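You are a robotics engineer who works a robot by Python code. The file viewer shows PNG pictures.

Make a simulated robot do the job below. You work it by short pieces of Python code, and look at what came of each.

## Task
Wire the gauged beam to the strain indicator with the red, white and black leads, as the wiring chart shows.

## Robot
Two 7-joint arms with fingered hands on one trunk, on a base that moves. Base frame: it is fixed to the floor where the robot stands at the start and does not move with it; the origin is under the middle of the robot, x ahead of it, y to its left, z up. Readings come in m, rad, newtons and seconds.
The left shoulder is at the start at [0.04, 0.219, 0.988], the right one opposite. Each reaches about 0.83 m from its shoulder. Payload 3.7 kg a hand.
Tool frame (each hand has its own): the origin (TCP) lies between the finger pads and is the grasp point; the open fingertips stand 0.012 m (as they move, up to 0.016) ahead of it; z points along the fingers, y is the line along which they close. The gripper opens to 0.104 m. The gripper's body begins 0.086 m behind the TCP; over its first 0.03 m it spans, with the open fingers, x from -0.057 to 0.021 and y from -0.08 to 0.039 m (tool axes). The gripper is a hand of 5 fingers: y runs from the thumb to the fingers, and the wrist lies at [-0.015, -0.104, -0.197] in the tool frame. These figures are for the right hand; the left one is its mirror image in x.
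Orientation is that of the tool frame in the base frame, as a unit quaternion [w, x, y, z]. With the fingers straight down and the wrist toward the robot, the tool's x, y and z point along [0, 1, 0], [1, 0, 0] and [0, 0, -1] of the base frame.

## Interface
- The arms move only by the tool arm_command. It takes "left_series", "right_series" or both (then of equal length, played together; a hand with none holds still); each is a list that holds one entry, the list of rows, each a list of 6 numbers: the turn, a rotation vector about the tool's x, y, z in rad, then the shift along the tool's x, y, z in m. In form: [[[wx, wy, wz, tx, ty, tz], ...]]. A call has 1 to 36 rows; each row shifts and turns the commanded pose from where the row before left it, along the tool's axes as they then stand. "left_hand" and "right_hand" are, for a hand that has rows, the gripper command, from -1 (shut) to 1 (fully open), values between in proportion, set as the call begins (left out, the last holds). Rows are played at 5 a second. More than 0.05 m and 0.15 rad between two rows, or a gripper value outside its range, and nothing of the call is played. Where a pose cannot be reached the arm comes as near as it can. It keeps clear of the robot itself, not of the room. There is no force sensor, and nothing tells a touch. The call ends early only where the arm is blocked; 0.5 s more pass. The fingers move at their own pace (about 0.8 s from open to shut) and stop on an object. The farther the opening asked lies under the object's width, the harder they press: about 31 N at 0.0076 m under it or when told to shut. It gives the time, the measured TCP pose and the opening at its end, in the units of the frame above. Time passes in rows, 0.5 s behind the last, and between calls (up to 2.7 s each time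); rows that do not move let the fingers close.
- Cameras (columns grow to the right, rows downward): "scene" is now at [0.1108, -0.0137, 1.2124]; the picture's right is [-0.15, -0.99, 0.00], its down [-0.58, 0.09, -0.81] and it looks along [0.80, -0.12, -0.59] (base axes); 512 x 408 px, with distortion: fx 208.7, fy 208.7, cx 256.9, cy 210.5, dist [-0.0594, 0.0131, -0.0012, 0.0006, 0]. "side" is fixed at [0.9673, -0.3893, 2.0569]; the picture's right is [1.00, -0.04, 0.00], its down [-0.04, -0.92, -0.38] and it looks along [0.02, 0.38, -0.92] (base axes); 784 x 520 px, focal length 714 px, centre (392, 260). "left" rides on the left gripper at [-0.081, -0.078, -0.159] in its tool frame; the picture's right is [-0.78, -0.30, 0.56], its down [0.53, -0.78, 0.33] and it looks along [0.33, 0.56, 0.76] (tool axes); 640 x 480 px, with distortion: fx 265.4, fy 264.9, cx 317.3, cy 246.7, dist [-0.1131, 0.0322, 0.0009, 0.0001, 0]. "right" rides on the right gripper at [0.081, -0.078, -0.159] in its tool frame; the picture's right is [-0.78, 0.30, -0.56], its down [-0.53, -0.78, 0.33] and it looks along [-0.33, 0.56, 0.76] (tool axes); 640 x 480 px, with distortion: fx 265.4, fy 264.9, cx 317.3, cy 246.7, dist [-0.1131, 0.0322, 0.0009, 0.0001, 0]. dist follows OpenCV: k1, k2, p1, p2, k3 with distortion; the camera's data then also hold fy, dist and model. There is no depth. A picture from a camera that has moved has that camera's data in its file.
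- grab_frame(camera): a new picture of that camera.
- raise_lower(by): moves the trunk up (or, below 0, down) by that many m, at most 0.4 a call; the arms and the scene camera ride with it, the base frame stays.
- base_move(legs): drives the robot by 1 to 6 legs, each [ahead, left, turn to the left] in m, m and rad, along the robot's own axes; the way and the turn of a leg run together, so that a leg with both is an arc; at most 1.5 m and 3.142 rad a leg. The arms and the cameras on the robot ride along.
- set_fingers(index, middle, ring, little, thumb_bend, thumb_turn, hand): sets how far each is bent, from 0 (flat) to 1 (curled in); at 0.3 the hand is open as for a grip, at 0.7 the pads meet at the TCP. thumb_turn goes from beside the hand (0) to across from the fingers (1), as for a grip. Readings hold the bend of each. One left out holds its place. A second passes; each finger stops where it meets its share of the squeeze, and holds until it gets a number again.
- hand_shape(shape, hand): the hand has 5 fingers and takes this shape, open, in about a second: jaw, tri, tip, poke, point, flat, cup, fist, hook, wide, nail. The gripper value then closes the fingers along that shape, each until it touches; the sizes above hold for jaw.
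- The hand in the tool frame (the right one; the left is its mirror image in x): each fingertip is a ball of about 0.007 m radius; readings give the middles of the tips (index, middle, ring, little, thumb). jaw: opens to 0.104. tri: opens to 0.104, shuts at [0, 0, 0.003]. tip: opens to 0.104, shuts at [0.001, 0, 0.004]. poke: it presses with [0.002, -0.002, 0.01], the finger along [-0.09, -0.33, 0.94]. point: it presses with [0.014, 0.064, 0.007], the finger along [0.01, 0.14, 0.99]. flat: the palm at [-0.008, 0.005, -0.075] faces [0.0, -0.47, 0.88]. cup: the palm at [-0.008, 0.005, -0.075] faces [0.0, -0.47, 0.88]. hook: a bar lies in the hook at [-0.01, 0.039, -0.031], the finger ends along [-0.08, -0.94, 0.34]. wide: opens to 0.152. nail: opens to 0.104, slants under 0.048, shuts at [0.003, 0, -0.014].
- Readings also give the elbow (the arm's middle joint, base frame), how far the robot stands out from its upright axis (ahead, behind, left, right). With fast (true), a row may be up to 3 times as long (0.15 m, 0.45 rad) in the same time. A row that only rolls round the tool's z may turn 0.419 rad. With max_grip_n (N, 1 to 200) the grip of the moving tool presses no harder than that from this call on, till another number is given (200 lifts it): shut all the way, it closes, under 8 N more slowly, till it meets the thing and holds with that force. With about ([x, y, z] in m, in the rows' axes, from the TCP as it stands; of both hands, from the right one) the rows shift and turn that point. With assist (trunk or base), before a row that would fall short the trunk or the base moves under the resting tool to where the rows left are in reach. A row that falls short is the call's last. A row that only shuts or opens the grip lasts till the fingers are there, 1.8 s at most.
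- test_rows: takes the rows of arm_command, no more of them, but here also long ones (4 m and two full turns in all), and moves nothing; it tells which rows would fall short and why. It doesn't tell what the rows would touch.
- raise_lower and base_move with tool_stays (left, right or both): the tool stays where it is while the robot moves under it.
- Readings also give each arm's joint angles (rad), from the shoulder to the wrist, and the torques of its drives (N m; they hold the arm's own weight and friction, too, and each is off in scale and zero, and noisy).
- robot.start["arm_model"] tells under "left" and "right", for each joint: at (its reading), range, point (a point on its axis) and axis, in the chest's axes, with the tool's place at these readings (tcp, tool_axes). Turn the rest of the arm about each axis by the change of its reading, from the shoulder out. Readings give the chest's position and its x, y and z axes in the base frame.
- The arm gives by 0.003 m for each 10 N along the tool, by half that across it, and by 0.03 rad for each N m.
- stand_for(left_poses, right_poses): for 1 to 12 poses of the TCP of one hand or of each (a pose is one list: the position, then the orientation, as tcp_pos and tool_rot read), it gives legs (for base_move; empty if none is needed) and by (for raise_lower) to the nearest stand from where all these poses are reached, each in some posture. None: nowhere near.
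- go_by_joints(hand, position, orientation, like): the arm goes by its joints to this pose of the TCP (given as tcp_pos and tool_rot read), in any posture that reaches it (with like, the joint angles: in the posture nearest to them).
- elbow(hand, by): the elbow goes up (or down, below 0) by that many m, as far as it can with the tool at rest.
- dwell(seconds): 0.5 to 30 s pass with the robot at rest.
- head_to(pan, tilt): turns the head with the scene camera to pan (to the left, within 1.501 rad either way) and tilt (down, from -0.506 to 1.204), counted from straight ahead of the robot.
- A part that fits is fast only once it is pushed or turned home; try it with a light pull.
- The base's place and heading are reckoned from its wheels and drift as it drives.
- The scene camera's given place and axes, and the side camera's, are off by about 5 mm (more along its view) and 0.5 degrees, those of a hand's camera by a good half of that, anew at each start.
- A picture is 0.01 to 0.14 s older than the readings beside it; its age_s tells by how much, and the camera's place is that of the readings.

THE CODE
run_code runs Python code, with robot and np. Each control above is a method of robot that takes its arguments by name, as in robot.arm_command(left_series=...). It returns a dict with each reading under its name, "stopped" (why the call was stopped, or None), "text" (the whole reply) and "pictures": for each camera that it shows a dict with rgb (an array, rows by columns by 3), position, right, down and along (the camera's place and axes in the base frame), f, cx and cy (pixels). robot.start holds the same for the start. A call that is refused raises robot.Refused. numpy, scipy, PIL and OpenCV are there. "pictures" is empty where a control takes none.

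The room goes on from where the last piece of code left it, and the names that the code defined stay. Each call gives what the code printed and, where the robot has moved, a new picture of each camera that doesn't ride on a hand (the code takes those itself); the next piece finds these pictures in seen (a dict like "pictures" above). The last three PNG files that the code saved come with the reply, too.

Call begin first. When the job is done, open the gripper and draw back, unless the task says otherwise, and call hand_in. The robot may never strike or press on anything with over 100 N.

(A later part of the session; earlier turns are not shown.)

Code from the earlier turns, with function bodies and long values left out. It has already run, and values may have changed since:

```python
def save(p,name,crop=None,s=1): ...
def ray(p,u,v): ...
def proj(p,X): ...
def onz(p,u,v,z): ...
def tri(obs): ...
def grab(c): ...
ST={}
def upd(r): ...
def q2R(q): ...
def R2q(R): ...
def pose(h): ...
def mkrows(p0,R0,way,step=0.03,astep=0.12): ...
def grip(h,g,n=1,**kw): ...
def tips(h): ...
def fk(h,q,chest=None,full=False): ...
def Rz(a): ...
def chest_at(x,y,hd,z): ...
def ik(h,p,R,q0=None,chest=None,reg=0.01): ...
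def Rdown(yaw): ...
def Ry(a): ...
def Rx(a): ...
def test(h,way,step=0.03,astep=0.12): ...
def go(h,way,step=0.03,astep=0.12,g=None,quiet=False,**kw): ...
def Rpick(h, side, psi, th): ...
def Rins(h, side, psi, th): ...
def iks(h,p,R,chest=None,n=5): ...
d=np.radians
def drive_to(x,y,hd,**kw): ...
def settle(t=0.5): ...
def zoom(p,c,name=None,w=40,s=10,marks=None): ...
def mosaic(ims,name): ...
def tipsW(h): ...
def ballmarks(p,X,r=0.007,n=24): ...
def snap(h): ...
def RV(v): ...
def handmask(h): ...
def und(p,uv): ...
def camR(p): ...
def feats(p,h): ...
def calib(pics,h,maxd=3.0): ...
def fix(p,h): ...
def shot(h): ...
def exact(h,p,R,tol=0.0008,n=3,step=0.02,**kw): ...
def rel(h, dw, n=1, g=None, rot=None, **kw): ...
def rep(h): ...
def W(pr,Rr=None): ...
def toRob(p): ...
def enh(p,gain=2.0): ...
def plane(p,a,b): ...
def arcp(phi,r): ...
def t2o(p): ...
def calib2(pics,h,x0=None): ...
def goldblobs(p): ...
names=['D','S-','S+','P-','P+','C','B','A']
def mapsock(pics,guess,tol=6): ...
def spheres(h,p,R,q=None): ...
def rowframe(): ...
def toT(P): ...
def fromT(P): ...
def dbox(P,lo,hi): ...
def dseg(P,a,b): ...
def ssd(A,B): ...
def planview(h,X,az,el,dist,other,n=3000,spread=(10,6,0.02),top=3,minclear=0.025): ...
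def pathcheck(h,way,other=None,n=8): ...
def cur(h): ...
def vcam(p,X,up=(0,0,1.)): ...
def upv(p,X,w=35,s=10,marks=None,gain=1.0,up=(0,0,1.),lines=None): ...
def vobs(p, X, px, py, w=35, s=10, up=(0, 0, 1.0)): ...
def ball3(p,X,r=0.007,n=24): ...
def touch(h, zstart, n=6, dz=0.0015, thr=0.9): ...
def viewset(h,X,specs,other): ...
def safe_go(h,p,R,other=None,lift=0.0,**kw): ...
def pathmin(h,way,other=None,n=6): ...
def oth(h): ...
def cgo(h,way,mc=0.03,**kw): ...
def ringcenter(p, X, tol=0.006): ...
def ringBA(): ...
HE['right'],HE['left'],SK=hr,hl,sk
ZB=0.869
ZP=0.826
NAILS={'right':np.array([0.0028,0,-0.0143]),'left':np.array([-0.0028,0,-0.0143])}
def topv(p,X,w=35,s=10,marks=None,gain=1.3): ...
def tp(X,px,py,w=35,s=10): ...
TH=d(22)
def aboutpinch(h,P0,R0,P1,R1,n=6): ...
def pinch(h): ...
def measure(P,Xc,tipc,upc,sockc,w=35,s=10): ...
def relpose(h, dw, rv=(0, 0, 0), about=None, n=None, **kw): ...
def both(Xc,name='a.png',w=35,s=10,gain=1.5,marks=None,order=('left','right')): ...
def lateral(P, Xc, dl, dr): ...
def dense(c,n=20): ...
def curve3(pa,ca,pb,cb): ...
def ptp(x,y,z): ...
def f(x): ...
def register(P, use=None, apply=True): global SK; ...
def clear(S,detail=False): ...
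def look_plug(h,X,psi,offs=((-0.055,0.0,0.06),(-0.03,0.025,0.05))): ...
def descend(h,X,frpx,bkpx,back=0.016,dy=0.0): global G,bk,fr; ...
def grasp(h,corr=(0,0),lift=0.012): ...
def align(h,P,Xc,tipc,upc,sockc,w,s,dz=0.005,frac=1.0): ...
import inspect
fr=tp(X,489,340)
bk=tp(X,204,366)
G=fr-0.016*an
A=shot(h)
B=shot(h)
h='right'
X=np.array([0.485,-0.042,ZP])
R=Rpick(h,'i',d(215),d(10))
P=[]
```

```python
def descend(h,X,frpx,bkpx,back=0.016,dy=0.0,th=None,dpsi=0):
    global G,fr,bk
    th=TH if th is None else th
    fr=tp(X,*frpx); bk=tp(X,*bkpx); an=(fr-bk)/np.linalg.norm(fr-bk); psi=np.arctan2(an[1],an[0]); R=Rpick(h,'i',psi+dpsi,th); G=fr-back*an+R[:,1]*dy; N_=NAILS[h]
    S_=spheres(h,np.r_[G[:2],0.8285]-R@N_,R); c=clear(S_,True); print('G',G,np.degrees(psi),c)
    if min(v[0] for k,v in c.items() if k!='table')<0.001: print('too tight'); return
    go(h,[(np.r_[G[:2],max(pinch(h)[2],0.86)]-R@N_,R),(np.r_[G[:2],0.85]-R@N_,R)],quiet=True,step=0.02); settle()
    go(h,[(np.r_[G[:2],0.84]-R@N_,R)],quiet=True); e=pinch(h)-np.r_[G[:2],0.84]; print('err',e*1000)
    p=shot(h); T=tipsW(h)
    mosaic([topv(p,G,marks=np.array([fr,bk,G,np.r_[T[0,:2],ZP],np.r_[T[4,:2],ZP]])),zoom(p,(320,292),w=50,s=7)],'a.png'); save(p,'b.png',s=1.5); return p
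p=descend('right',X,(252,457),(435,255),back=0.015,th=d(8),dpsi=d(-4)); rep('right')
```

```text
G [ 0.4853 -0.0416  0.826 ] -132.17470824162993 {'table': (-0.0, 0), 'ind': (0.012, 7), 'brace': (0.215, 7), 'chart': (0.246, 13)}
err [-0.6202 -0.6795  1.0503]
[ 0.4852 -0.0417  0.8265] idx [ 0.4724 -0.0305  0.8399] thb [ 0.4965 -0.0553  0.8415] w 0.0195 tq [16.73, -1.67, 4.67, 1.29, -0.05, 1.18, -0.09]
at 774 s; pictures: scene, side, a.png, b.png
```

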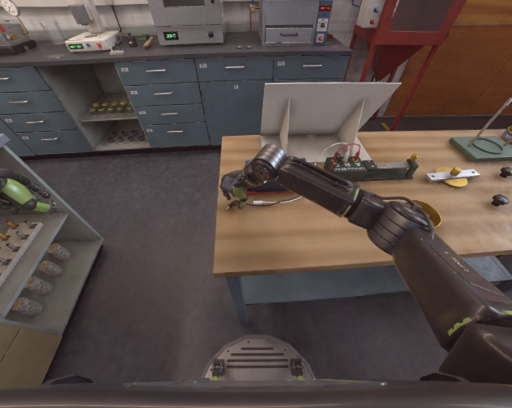

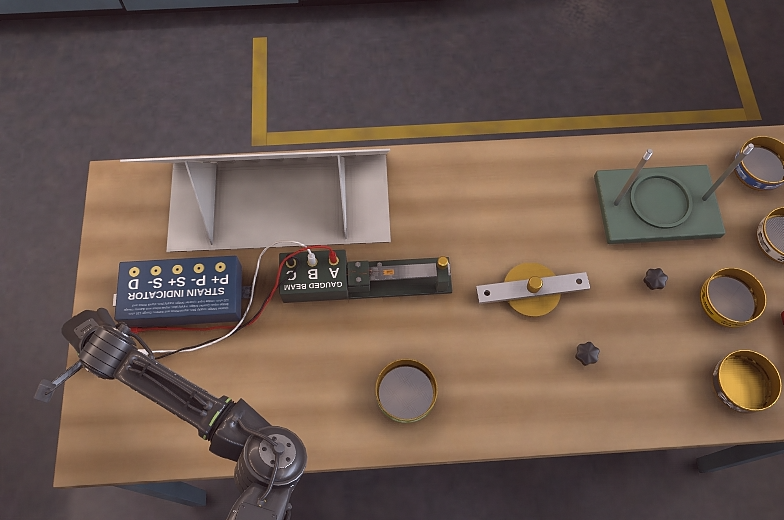

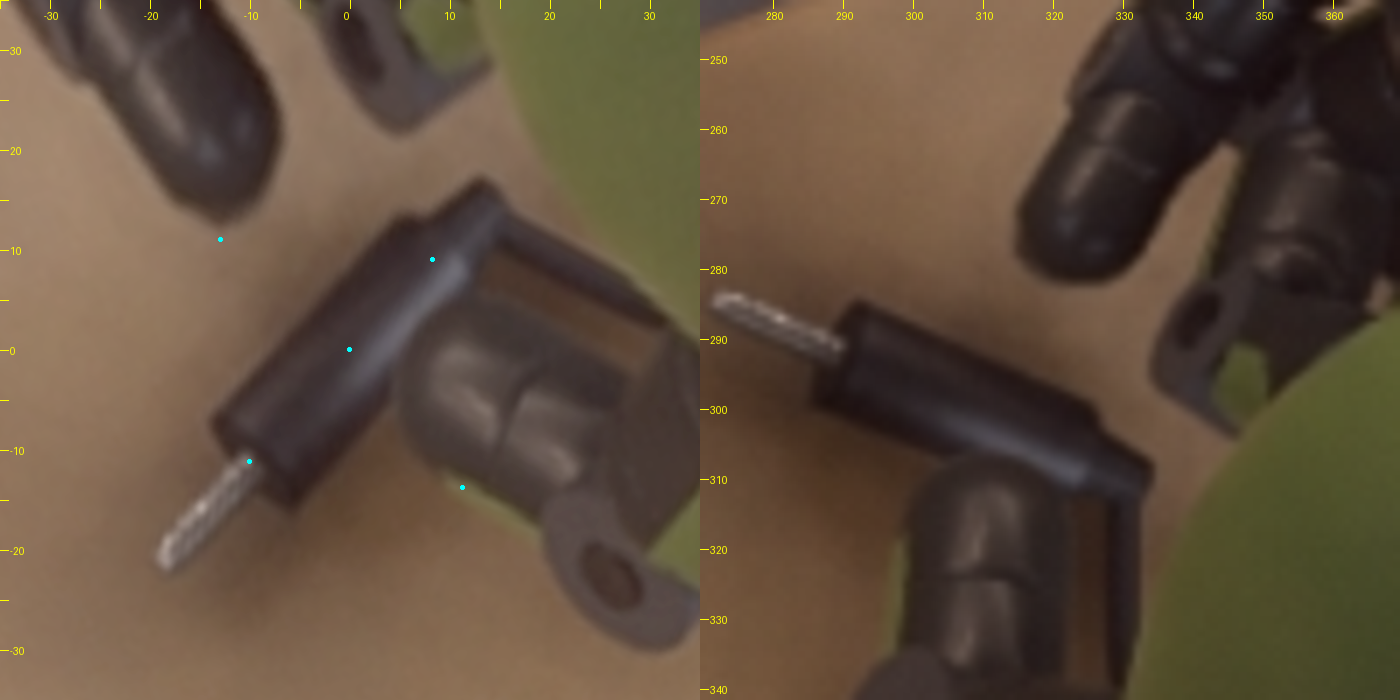

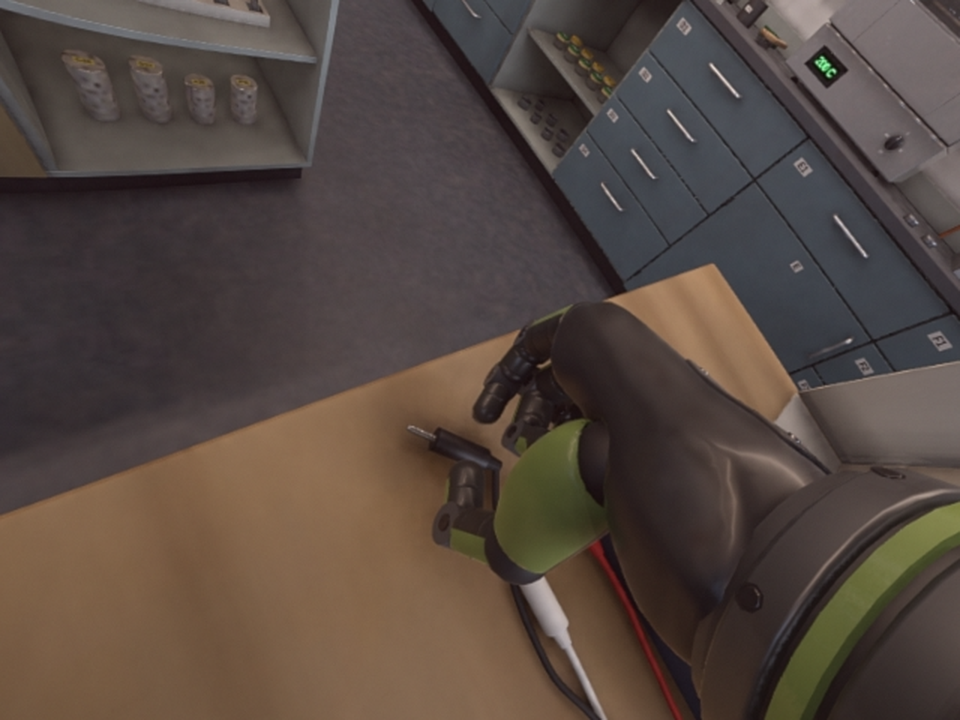

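```python
grasp('right',(0.3,0.3),lift=0.008)
```

```text
z 0.832 tq 16.72
  z 0.8309 tq 16.26
  z 0.8283 tq 16.71
  z 0.8287 tq 16.29
  z 0.8284 tq 15.21
[ 0.4858 -0.0398  0.8115] idx [ 0.4781 -0.0337  0.8259] thb [ 0.4939 -0.0495  0.8279] w 0.0081 tq [14.61, -0.7, 3.11, 1.55, -0.02, 0.38, -0.15]
[ 0.4862 -0.0402  0.8181] idx [ 0.4779 -0.0343  0.8323] thb [ 0.4942 -0.0498  0.8346] w 0.0076 tq [17.08, -1.97, 4.74, 1.73, 0.07, 1.02, -0.16]
at 780 s; pictures: scene, side, a.png
```

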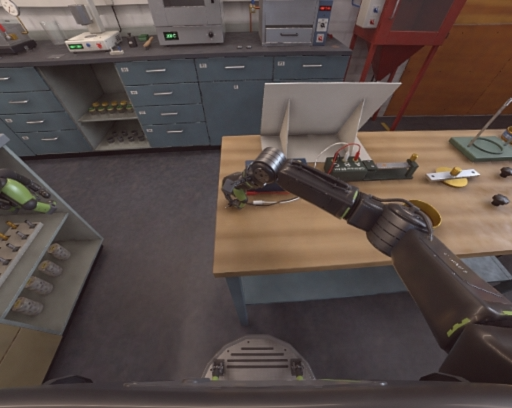

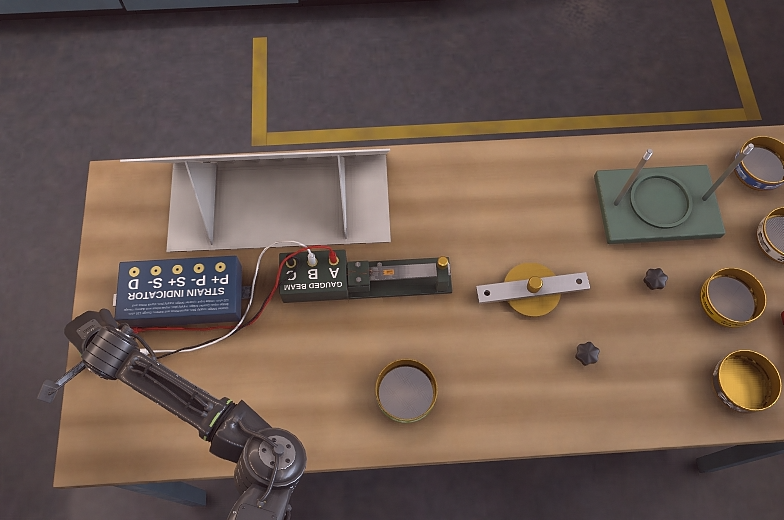

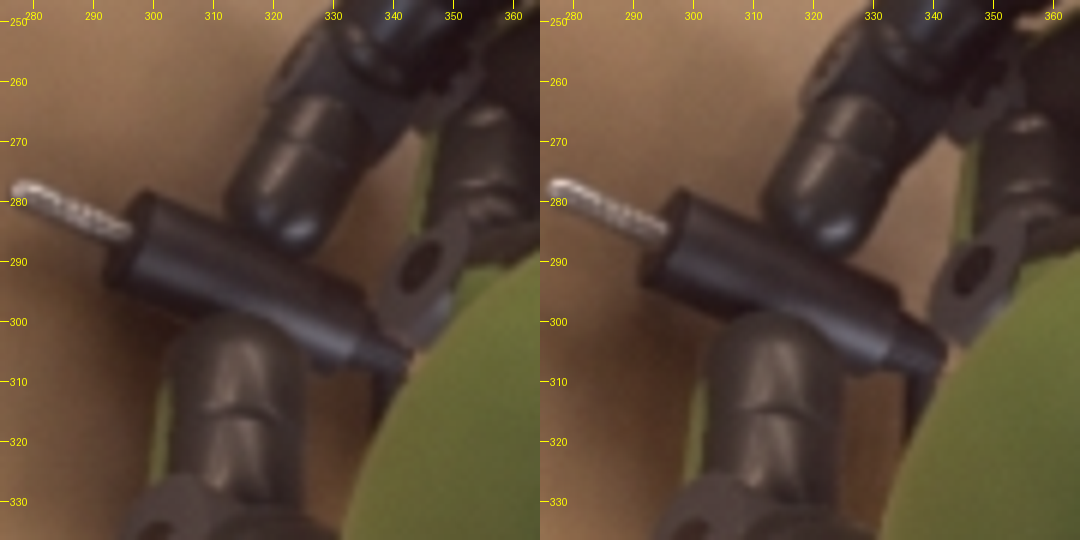

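```python
h='right'; p,R=pose(h); N_=NAILS[h]
way=[(np.array([0.495,-0.07,0.84])-R@N_,R),(np.array([0.52,-0.115,0.84])-R@N_,R),(np.array([0.56,-0.16,0.838])-R@N_,R)]
print(pathmin(h,way,oth(h)))
go(h,way,step=0.008,quiet=True); settle(); rep(h); p=shot(h); save(p,'b.png',s=1.5)
```

```text
(0.005080560760864612, 0.29293405247140636, np.float64(1.0463806377198972e-05))
[ 0.5595 -0.1585  0.8249] idx [ 0.5512 -0.1526  0.8391] thb [ 0.5676 -0.168   0.8414] w 0.0076 tq [12.58, 0.51, 4.4, 1.87, -0.27, 0.86, -0.01]
at 785 s; pictures: scene, side, b.png
```

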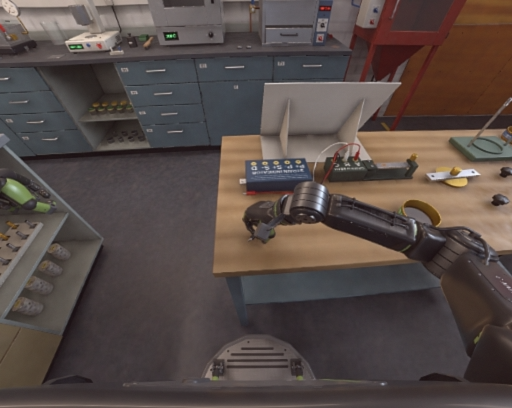

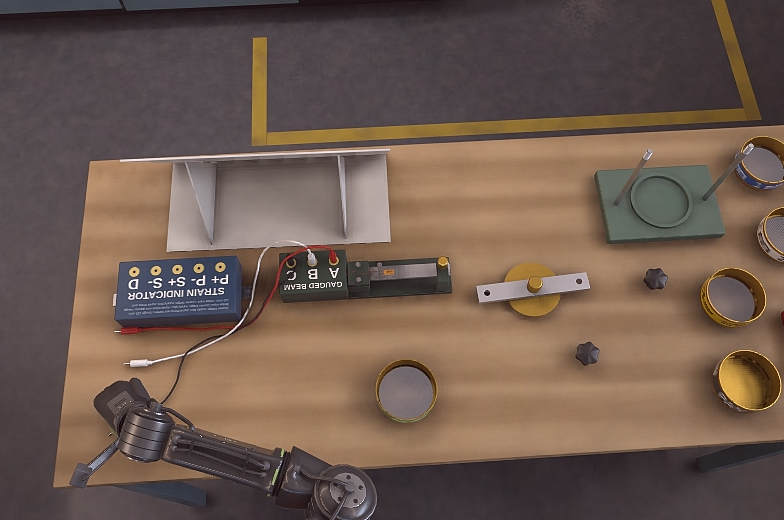

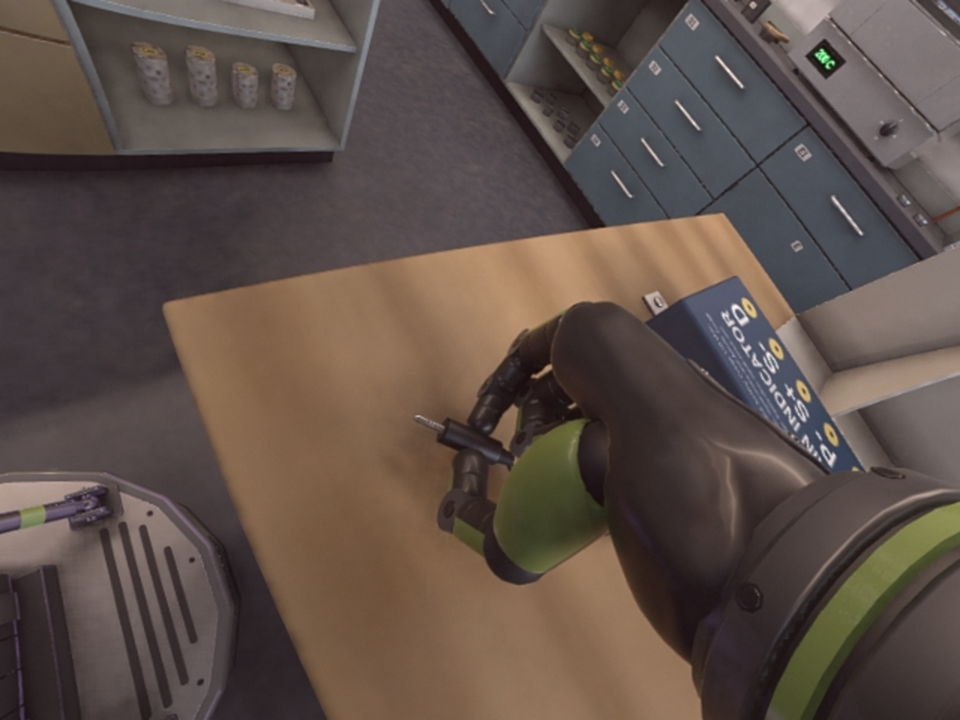

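```python
z=pinch(h)[2]; rel(h,[0,0,0.8288-z],n=3); rep(h)
grip(h,-0.68,n=4,max_grip_n=5); rel(h,[0,0,0.012],n=2); A=shot(h); rel(h,[0,0,0.04],n=2)
R=Rpick(h,'i',d(195),TH)
cgo(h,[(np.array([0.70,-0.06,0.93]),R)],quiet=True); settle(); B=shot(h)
mosaic([topv(B,np.array([0.60,-0.07,ZP]),w=140,s=4)],'a.png'); save(A,'b.png',s=1.2)
```

```text
[ 0.5613 -0.1598  0.8147] idx [ 0.553  -0.1538  0.8289] thb [ 0.5693 -0.1693  0.8312] w 0.0076 tq [13.56, -0.04, 4.45, 1.72, -0.08, 1.13, -0.12]
right at [ 0.6994 -0.064   0.9296] err [-0.0006 -0.004  -0.0004] 0.005 q [1.031, 0.878, -0.906, 1.911, 1.189, -1.166, 0.773] elbow [1.0173, -0.3276, 1.02]
at 793 s; pictures: scene, side, a.png, b.png
```

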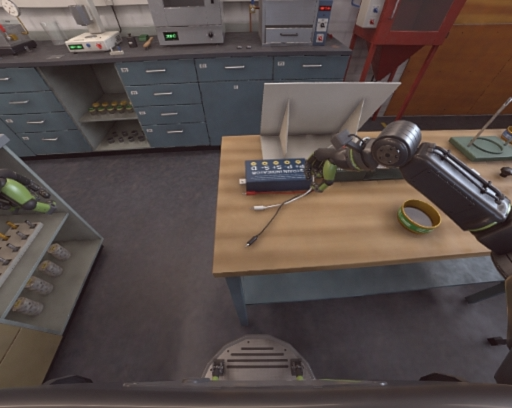

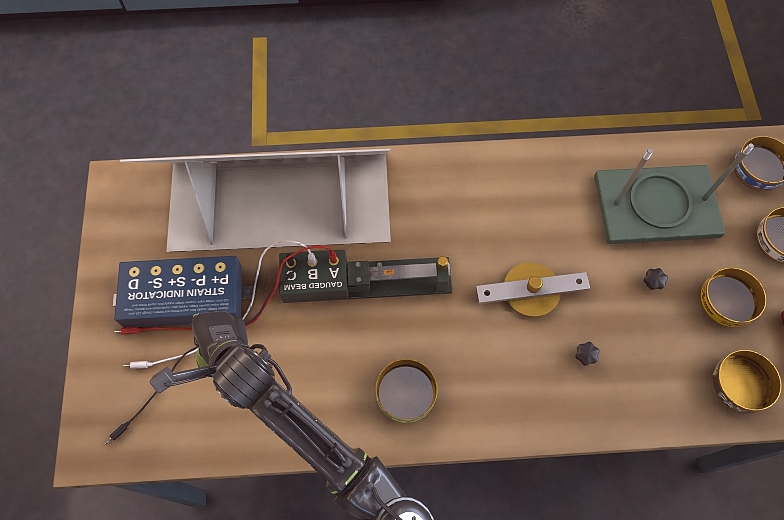

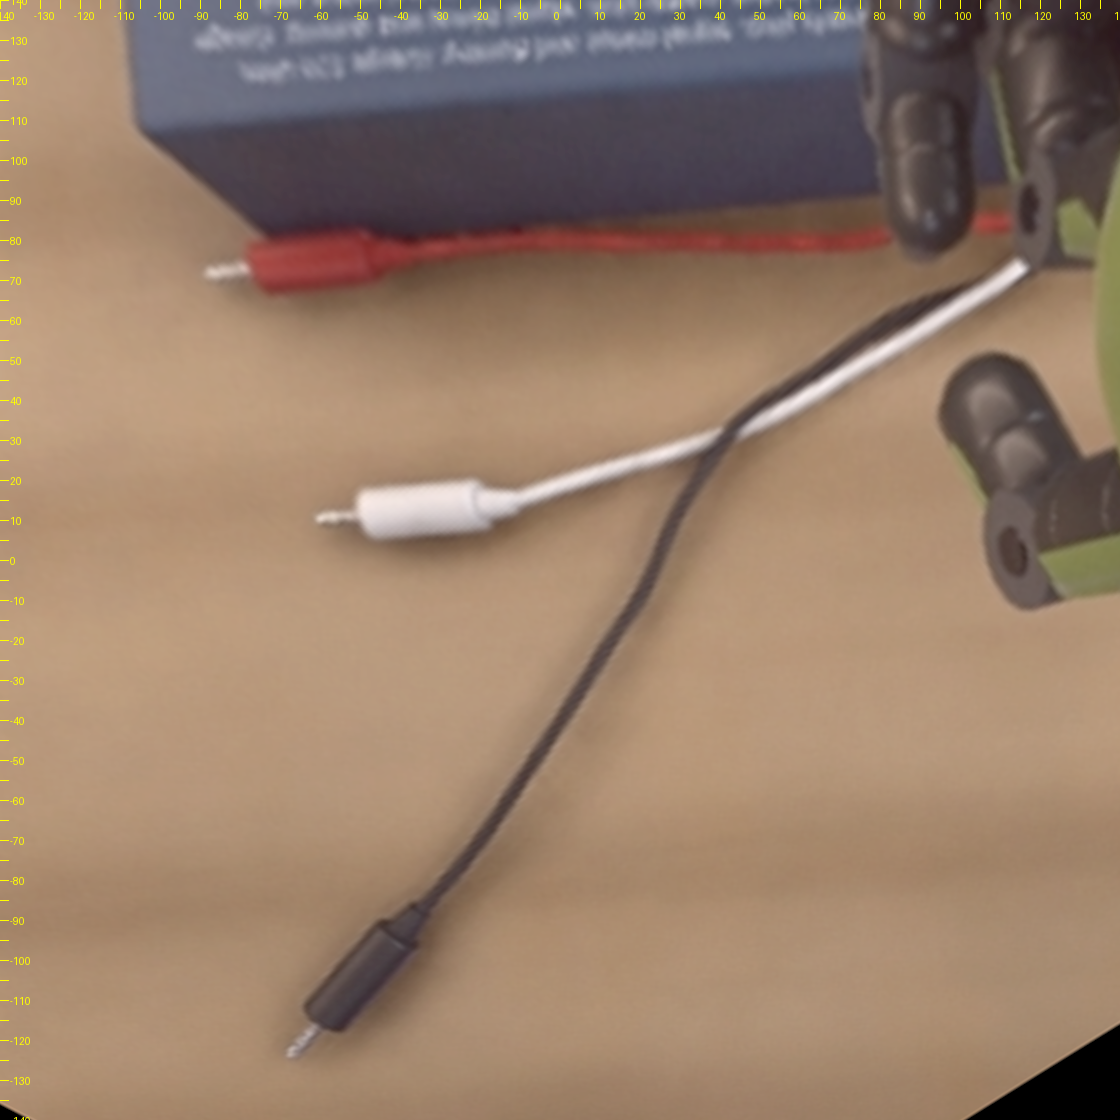

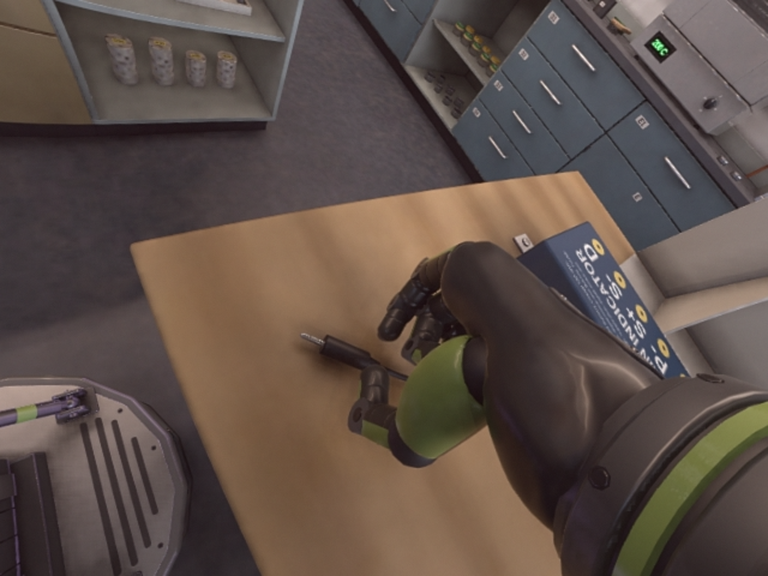

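```python
h='right'; X=np.array([0.565,-0.057,ZP]); grip(h,-0.62,max_grip_n=5)
P=look_plug(h,X,d(188),offs=((-0.055,-0.005,0.06),(-0.03,0.0,0.05)))
```

```text
at 796 s; pictures: scene, side, a.png, b.png
```

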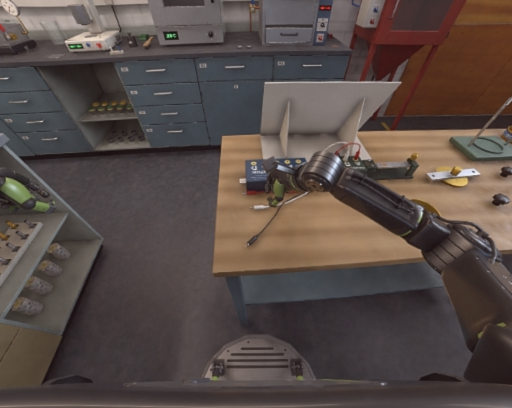

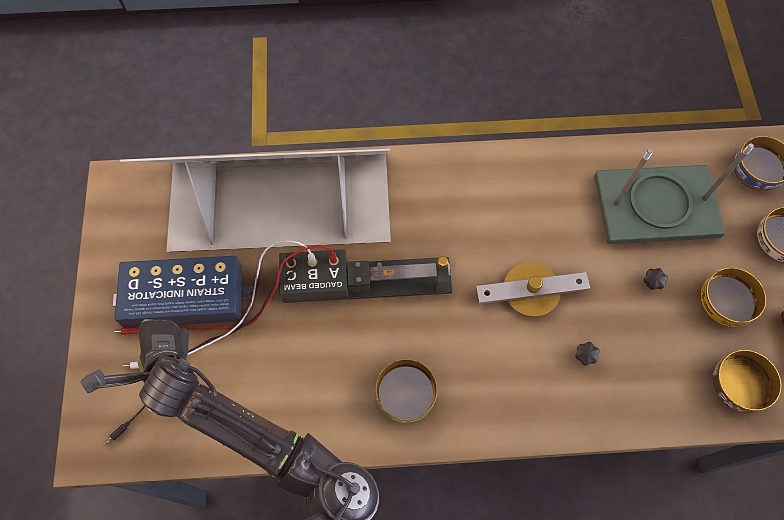

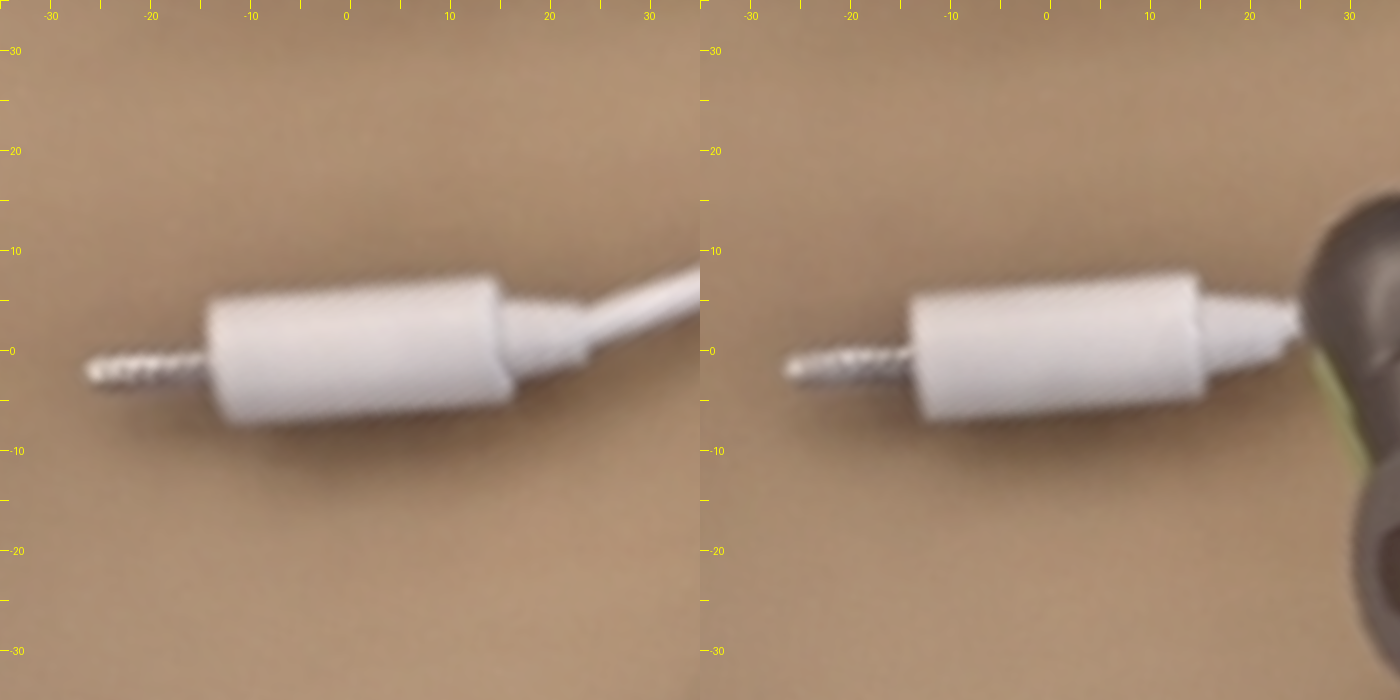

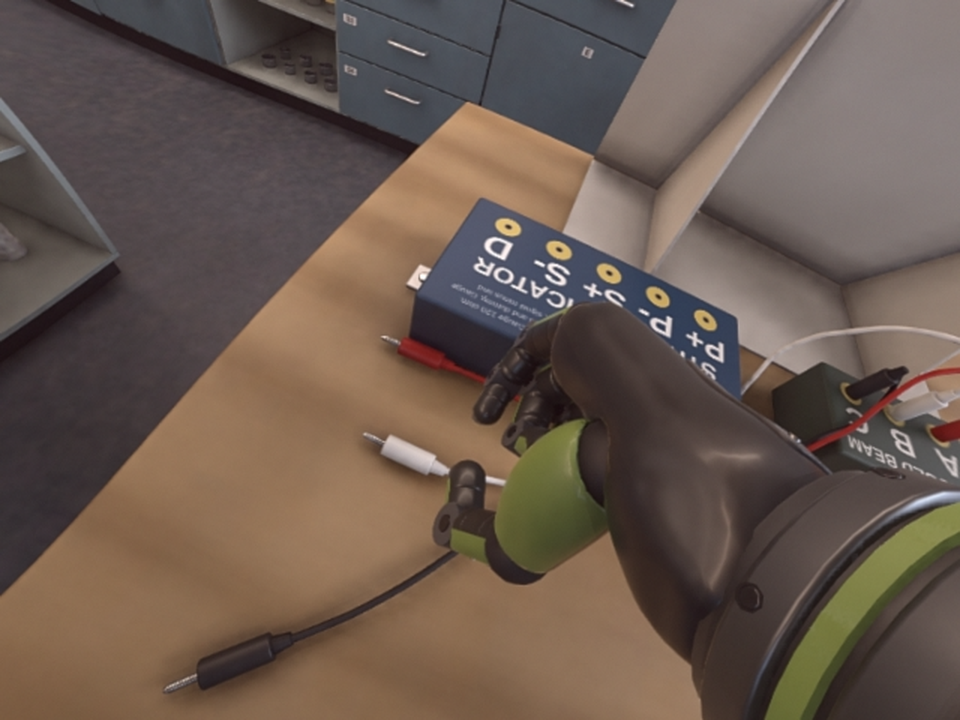

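```python
p=descend('right',X,(217,360),(503,339),back=0.015,th=d(14),dpsi=d(3))
if p is not None:
    mosaic([topv(p,G)],'c.png')
    e=(G-pinch('right'))[:2]*1000; print(e)
    if np.abs(e).max()<2: grasp('right',(0,0),lift=0.008)
```

```text
G [ 0.5667 -0.0569  0.826 ] -175.80050355977184 {'table': (-0.0, 0), 'ind': (0.027, 3), 'beam': (0.196, 10), 'brace': (0.199, 10)}
err [0.3413 1.2969 0.2482]
[-0.3413 -1.2969]
  z 0.8307 tq 14.74
  z 0.8281 tq 14.53
  z 0.8264 tq 14.75
[ 0.565  -0.0562  0.812 ] idx [ 0.5646 -0.0476  0.8254] thb [ 0.5674 -0.0685  0.8273] w 0.0064 tq [13.86, -0.37, 3.43, 1.39, -0.06, 0.34, -0.16]
[ 0.5648 -0.057   0.8194] idx [ 0.564  -0.0474  0.8318] thb [ 0.5671 -0.0692  0.8347] w 0.0063 tq [15.73, -0.55, 4.71, 1.41, -0.35, 0.83, -0.12]
at 805 s; pictures: scene, side, b.png, c.png, a.png
```

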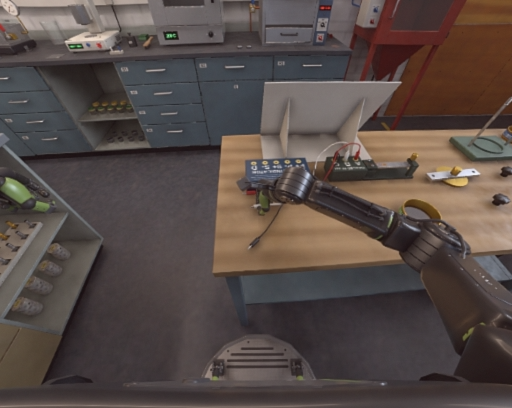

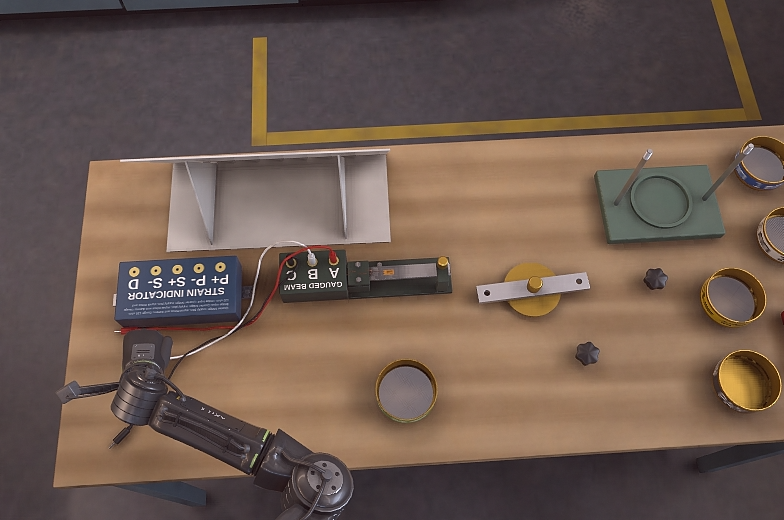

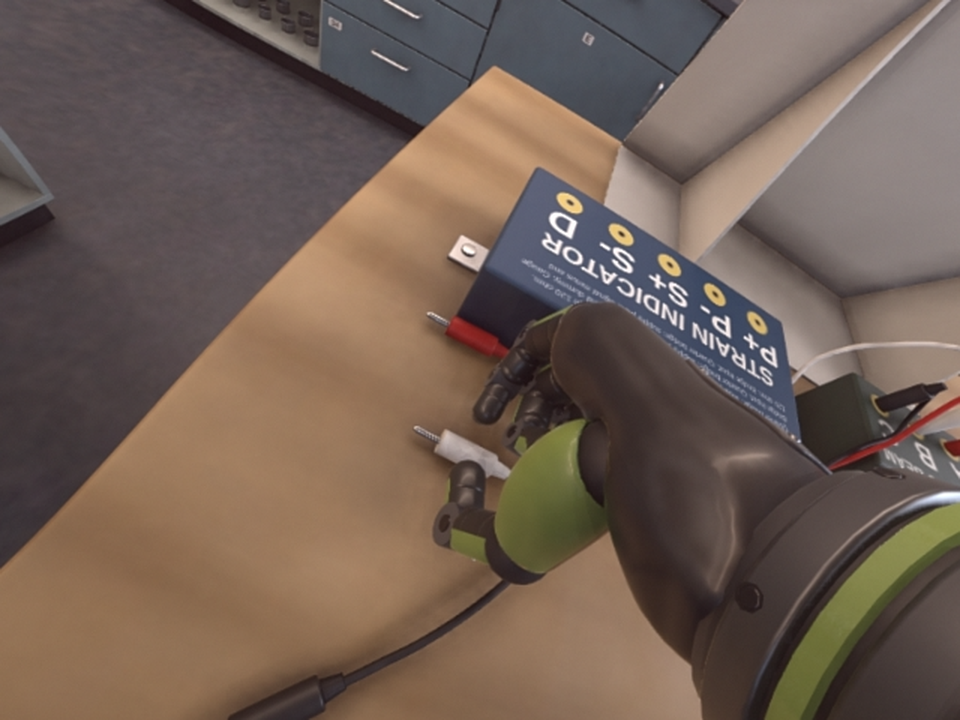

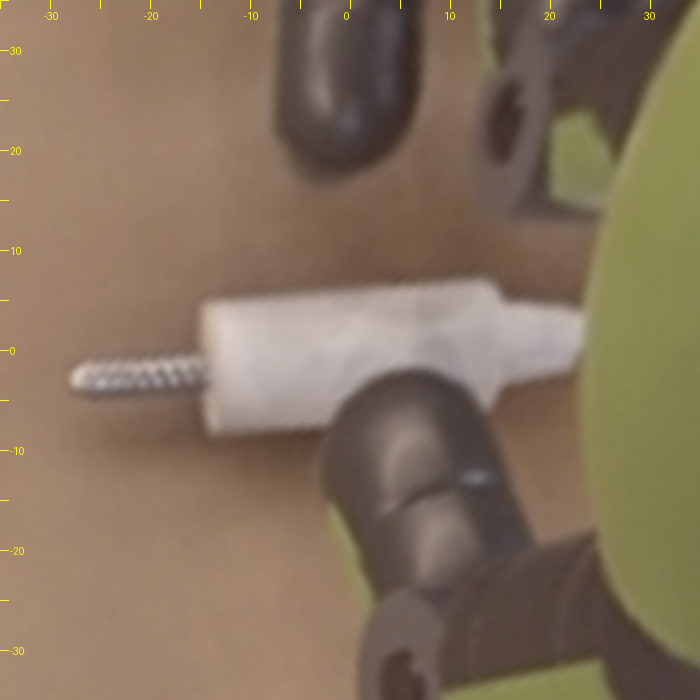

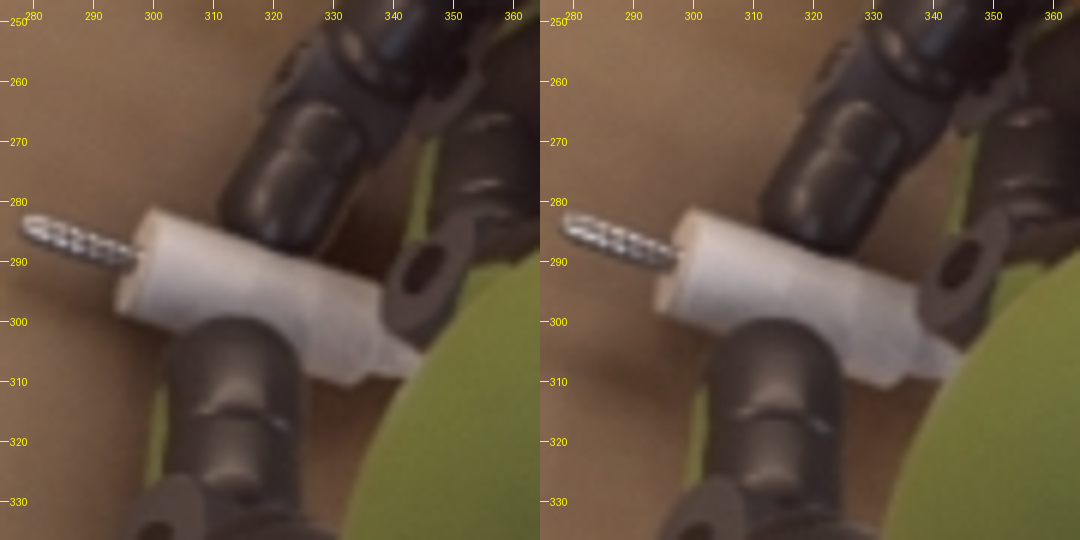

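```python
p,R=pose(h); R2=Rpick(h,'i',d(203),d(14))
way=aboutpinch(h,pinch(h),R,np.array([0.582,-0.105,0.835]),R2,n=3)
print(pathmin(h,way,oth(h)))
go(h,way,step=0.008,quiet=True); settle(); z=pinch(h)[2]; rel(h,[0,0,0.829-z],n=2); rep(h)
grip(h,-0.7,n=4,max_grip_n=5); rel(h,[0,0,0.012],n=2); A=shot(h); rel(h,[0,0,0.04],n=2)
R=Rpick(h,'i',d(195),TH)
cgo(h,[(np.array([0.70,-0.06,0.93]),R)],quiet=True); settle(); B=shot(h)
mosaic([topv(B,np.array([0.60,-0.07,ZP]),w=140,s=4)],'a.png'); save(A,'b.png',s=1.2)
```

```text
(0.005189478572632973, 0.3197332617579407, np.float64(3.897415336555604e-06))
[ 0.5807 -0.1058  0.8146] idx [ 0.5773 -0.0968  0.8271] thb [ 0.5862 -0.117   0.8299] w 0.0064 tq [13.37, 0.32, 4.56, 1.75, -0.35, 0.93, -0.03]
at 814 s; pictures: scene, side, a.png, b.png
```

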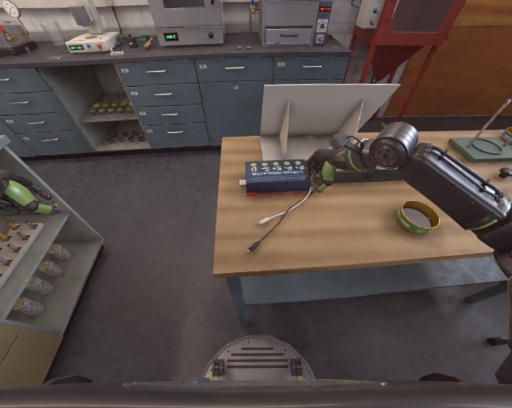

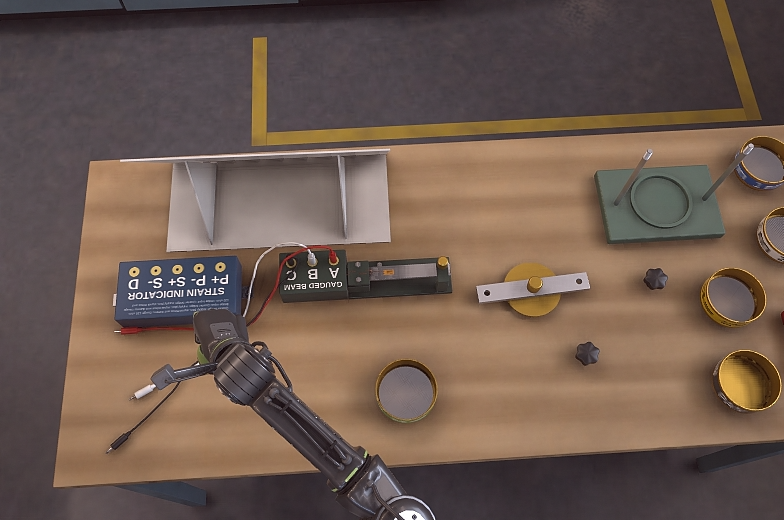

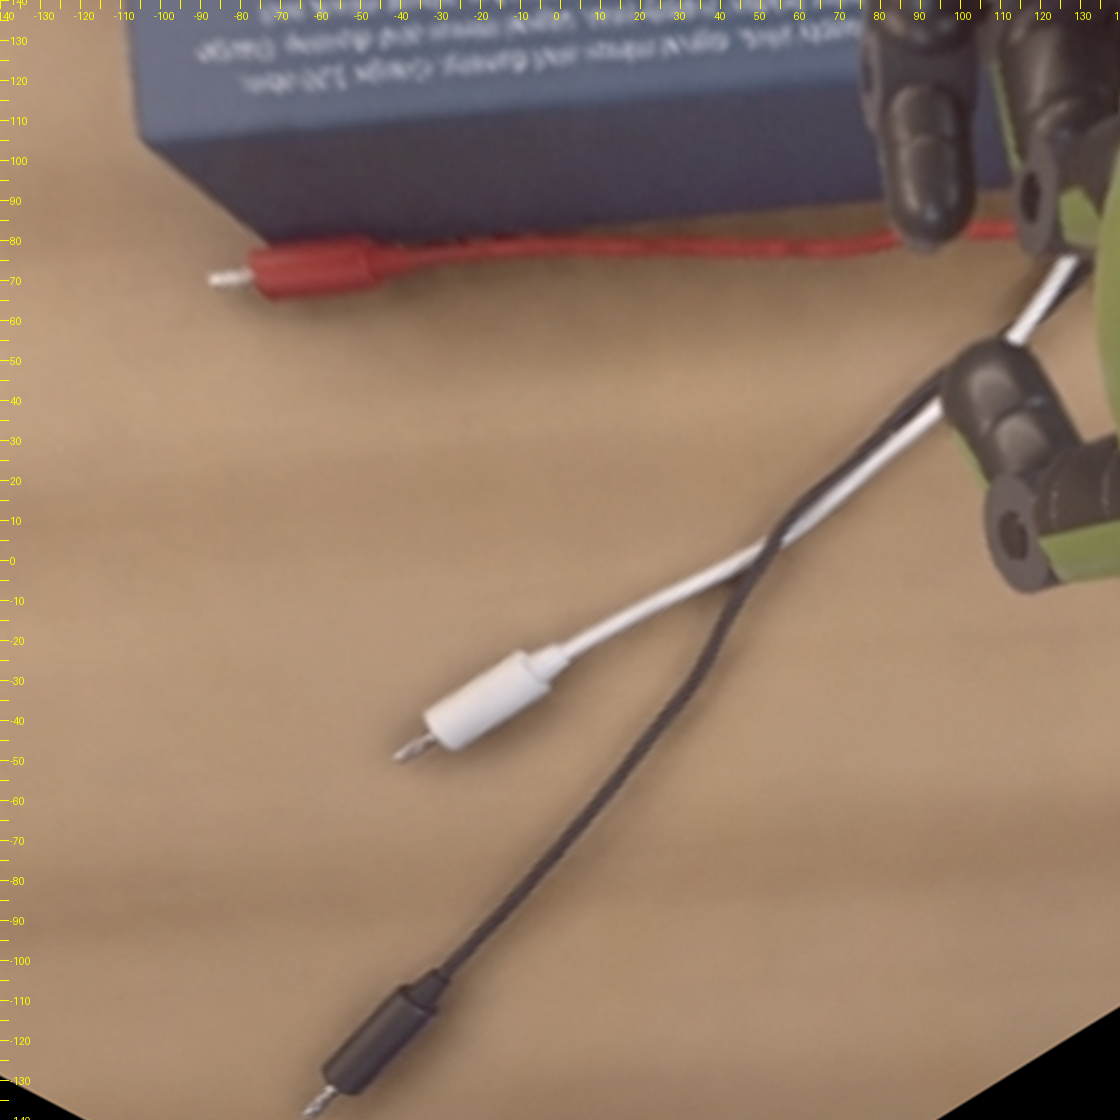

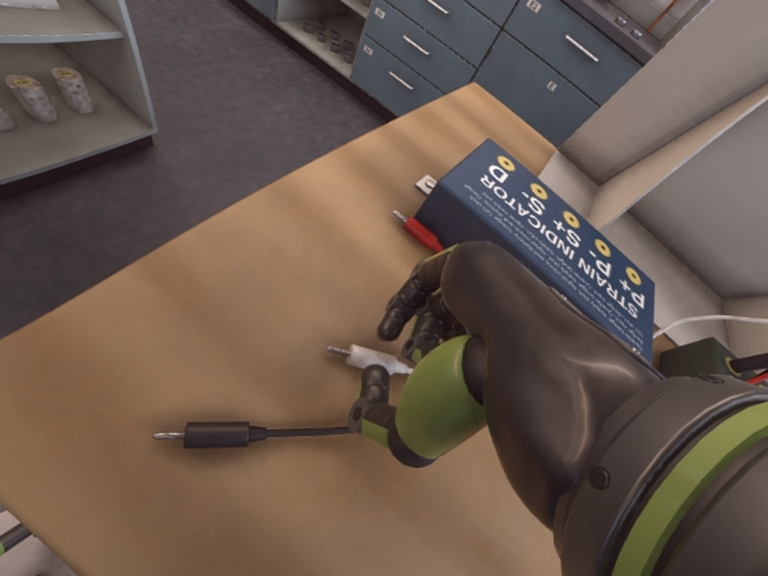

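```python
cgo('right',[(np.array([0.85,-0.08,1.0]),Rpick('right','i',d(190),TH))],quiet=True)
h='left'; X=np.array([0.516,0.001,ZP]); R=Rpick(h,'i',d(8),TH); N_=NAILS[h]
print(clear(spheres(h,np.r_[X[:2],0.8275]-R@N_,R),True))
way=[(np.array([0.40,-0.05,0.97]),R),(X+[-0.05,0,0.07]-R@N_,R)]
pathcheck(h,way,oth(h))
if cgo(h,way,quiet=True):
    grip(h,-0.7,max_grip_n=5)
    P=look_plug(h,X,d(8),offs=((-0.045,0.0,0.05),(-0.025,0.0,0.03)))
```

```text
{'table': (-0.001, 0), 'ind': (0.007, 0), 'brace': (0.196, 2), 'chart': (0.247, 4)}
path left clear {'ind': (0.062, 0), 'table': (0.067, 0), 'chart': (0.238, 4), 'brace': (0.245, 2)} other 0.316 ikerr 0.0 qend [ 1.35  0.68 -1.48  1.7   0.87 -0.99  1.43]
at 824 s; pictures: scene, side, a.png, b.png
```

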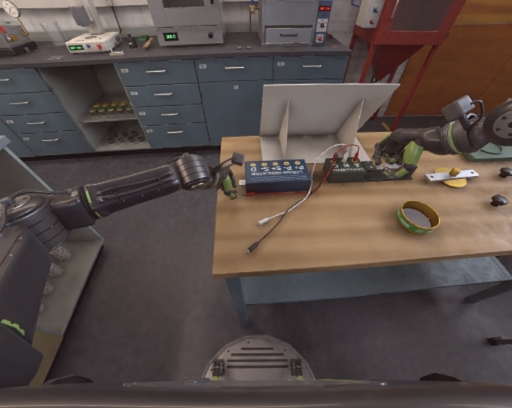

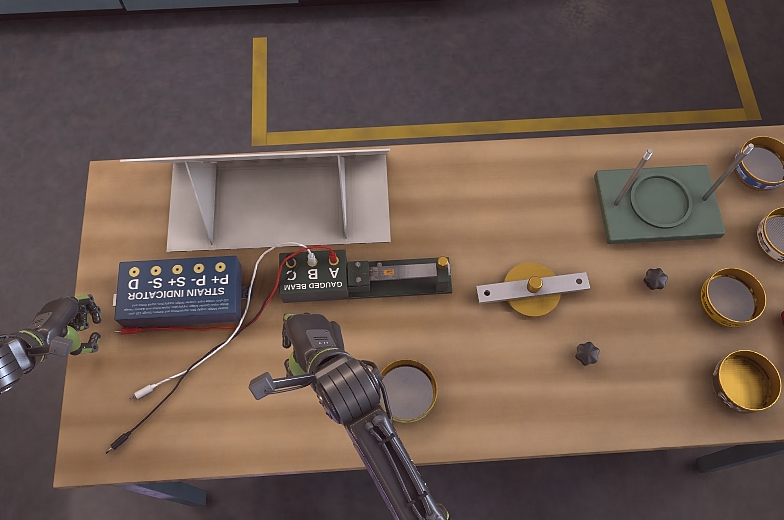

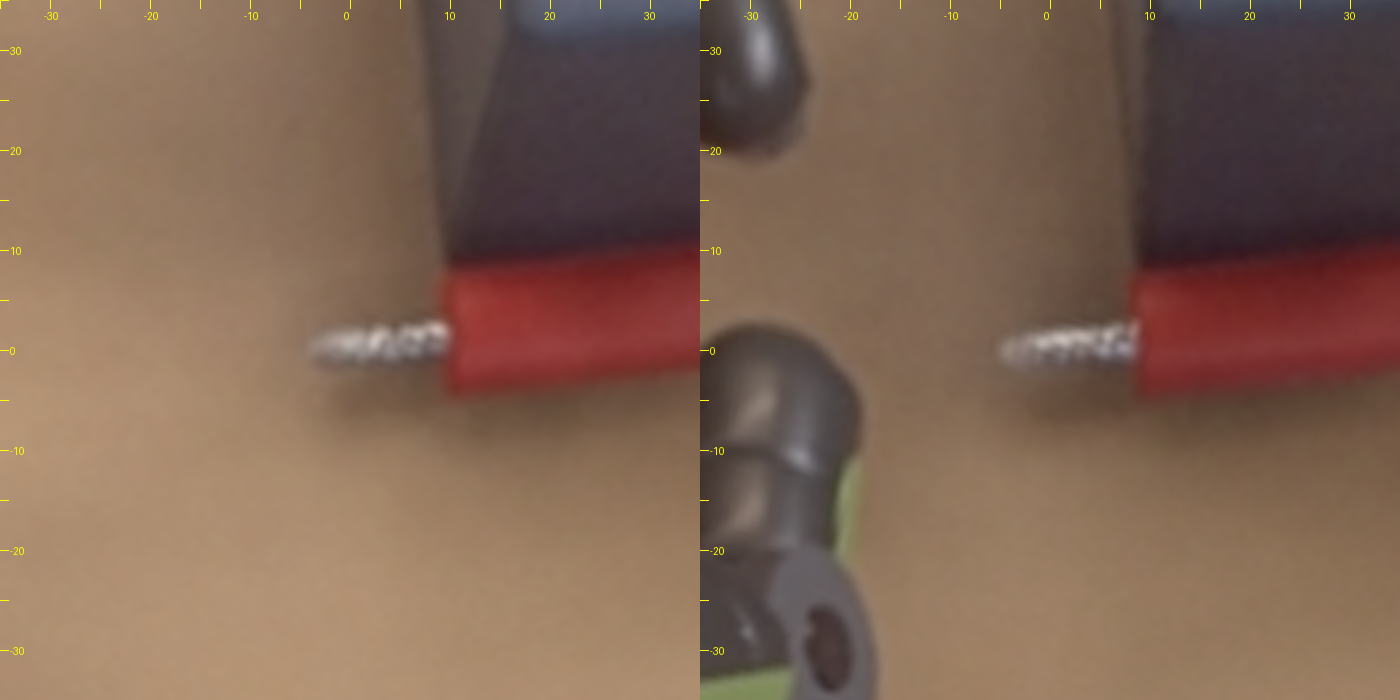

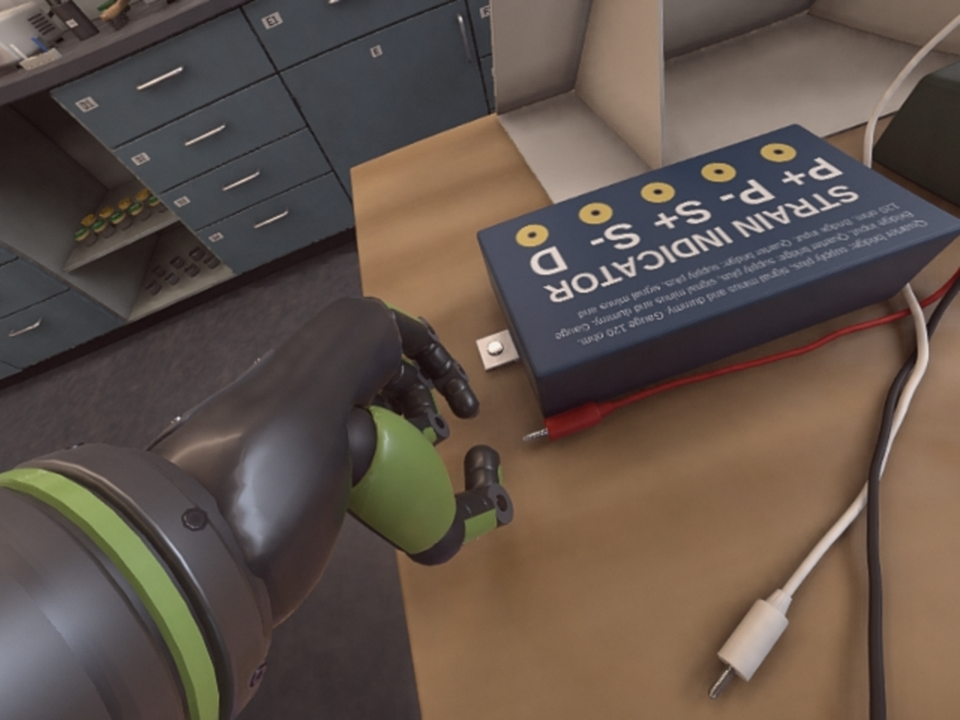

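```python
h='left'; R=Rpick(h,'i',d(8),TH); G=X+[-0.0025,0.0005,0]
grip(h,-0.75,n=2,max_grip_n=5)
go(h,[(np.r_[G[:2]-[0.006,0],0.842]-R@N_,R),(np.r_[G[:2],0.835]-R@N_,R)],step=0.006,quiet=True); settle(); rep(h); print((pinch(h)-G)*1000)
p=shot(h); T=tipsW(h)
mosaic([topv(p,X,marks=np.array([G,np.r_[T[0,:2],ZP],np.r_[T[4,:2],ZP]])),zoom(p,(320,292),w=50,s=7)],'a.png')
```

```text
[0.5184 0.0018 0.8212] idx [0.5148 0.015  0.8344] thb [ 0.5164 -0.0124  0.8355] w 0.0131 tq [17.77, 0.49, 7.84, 1.66, -0.54, 0.3, 0.11]
[ 2.1128 -0.0205  9.4989]
at 827 s; pictures: scene, side, a.png
```

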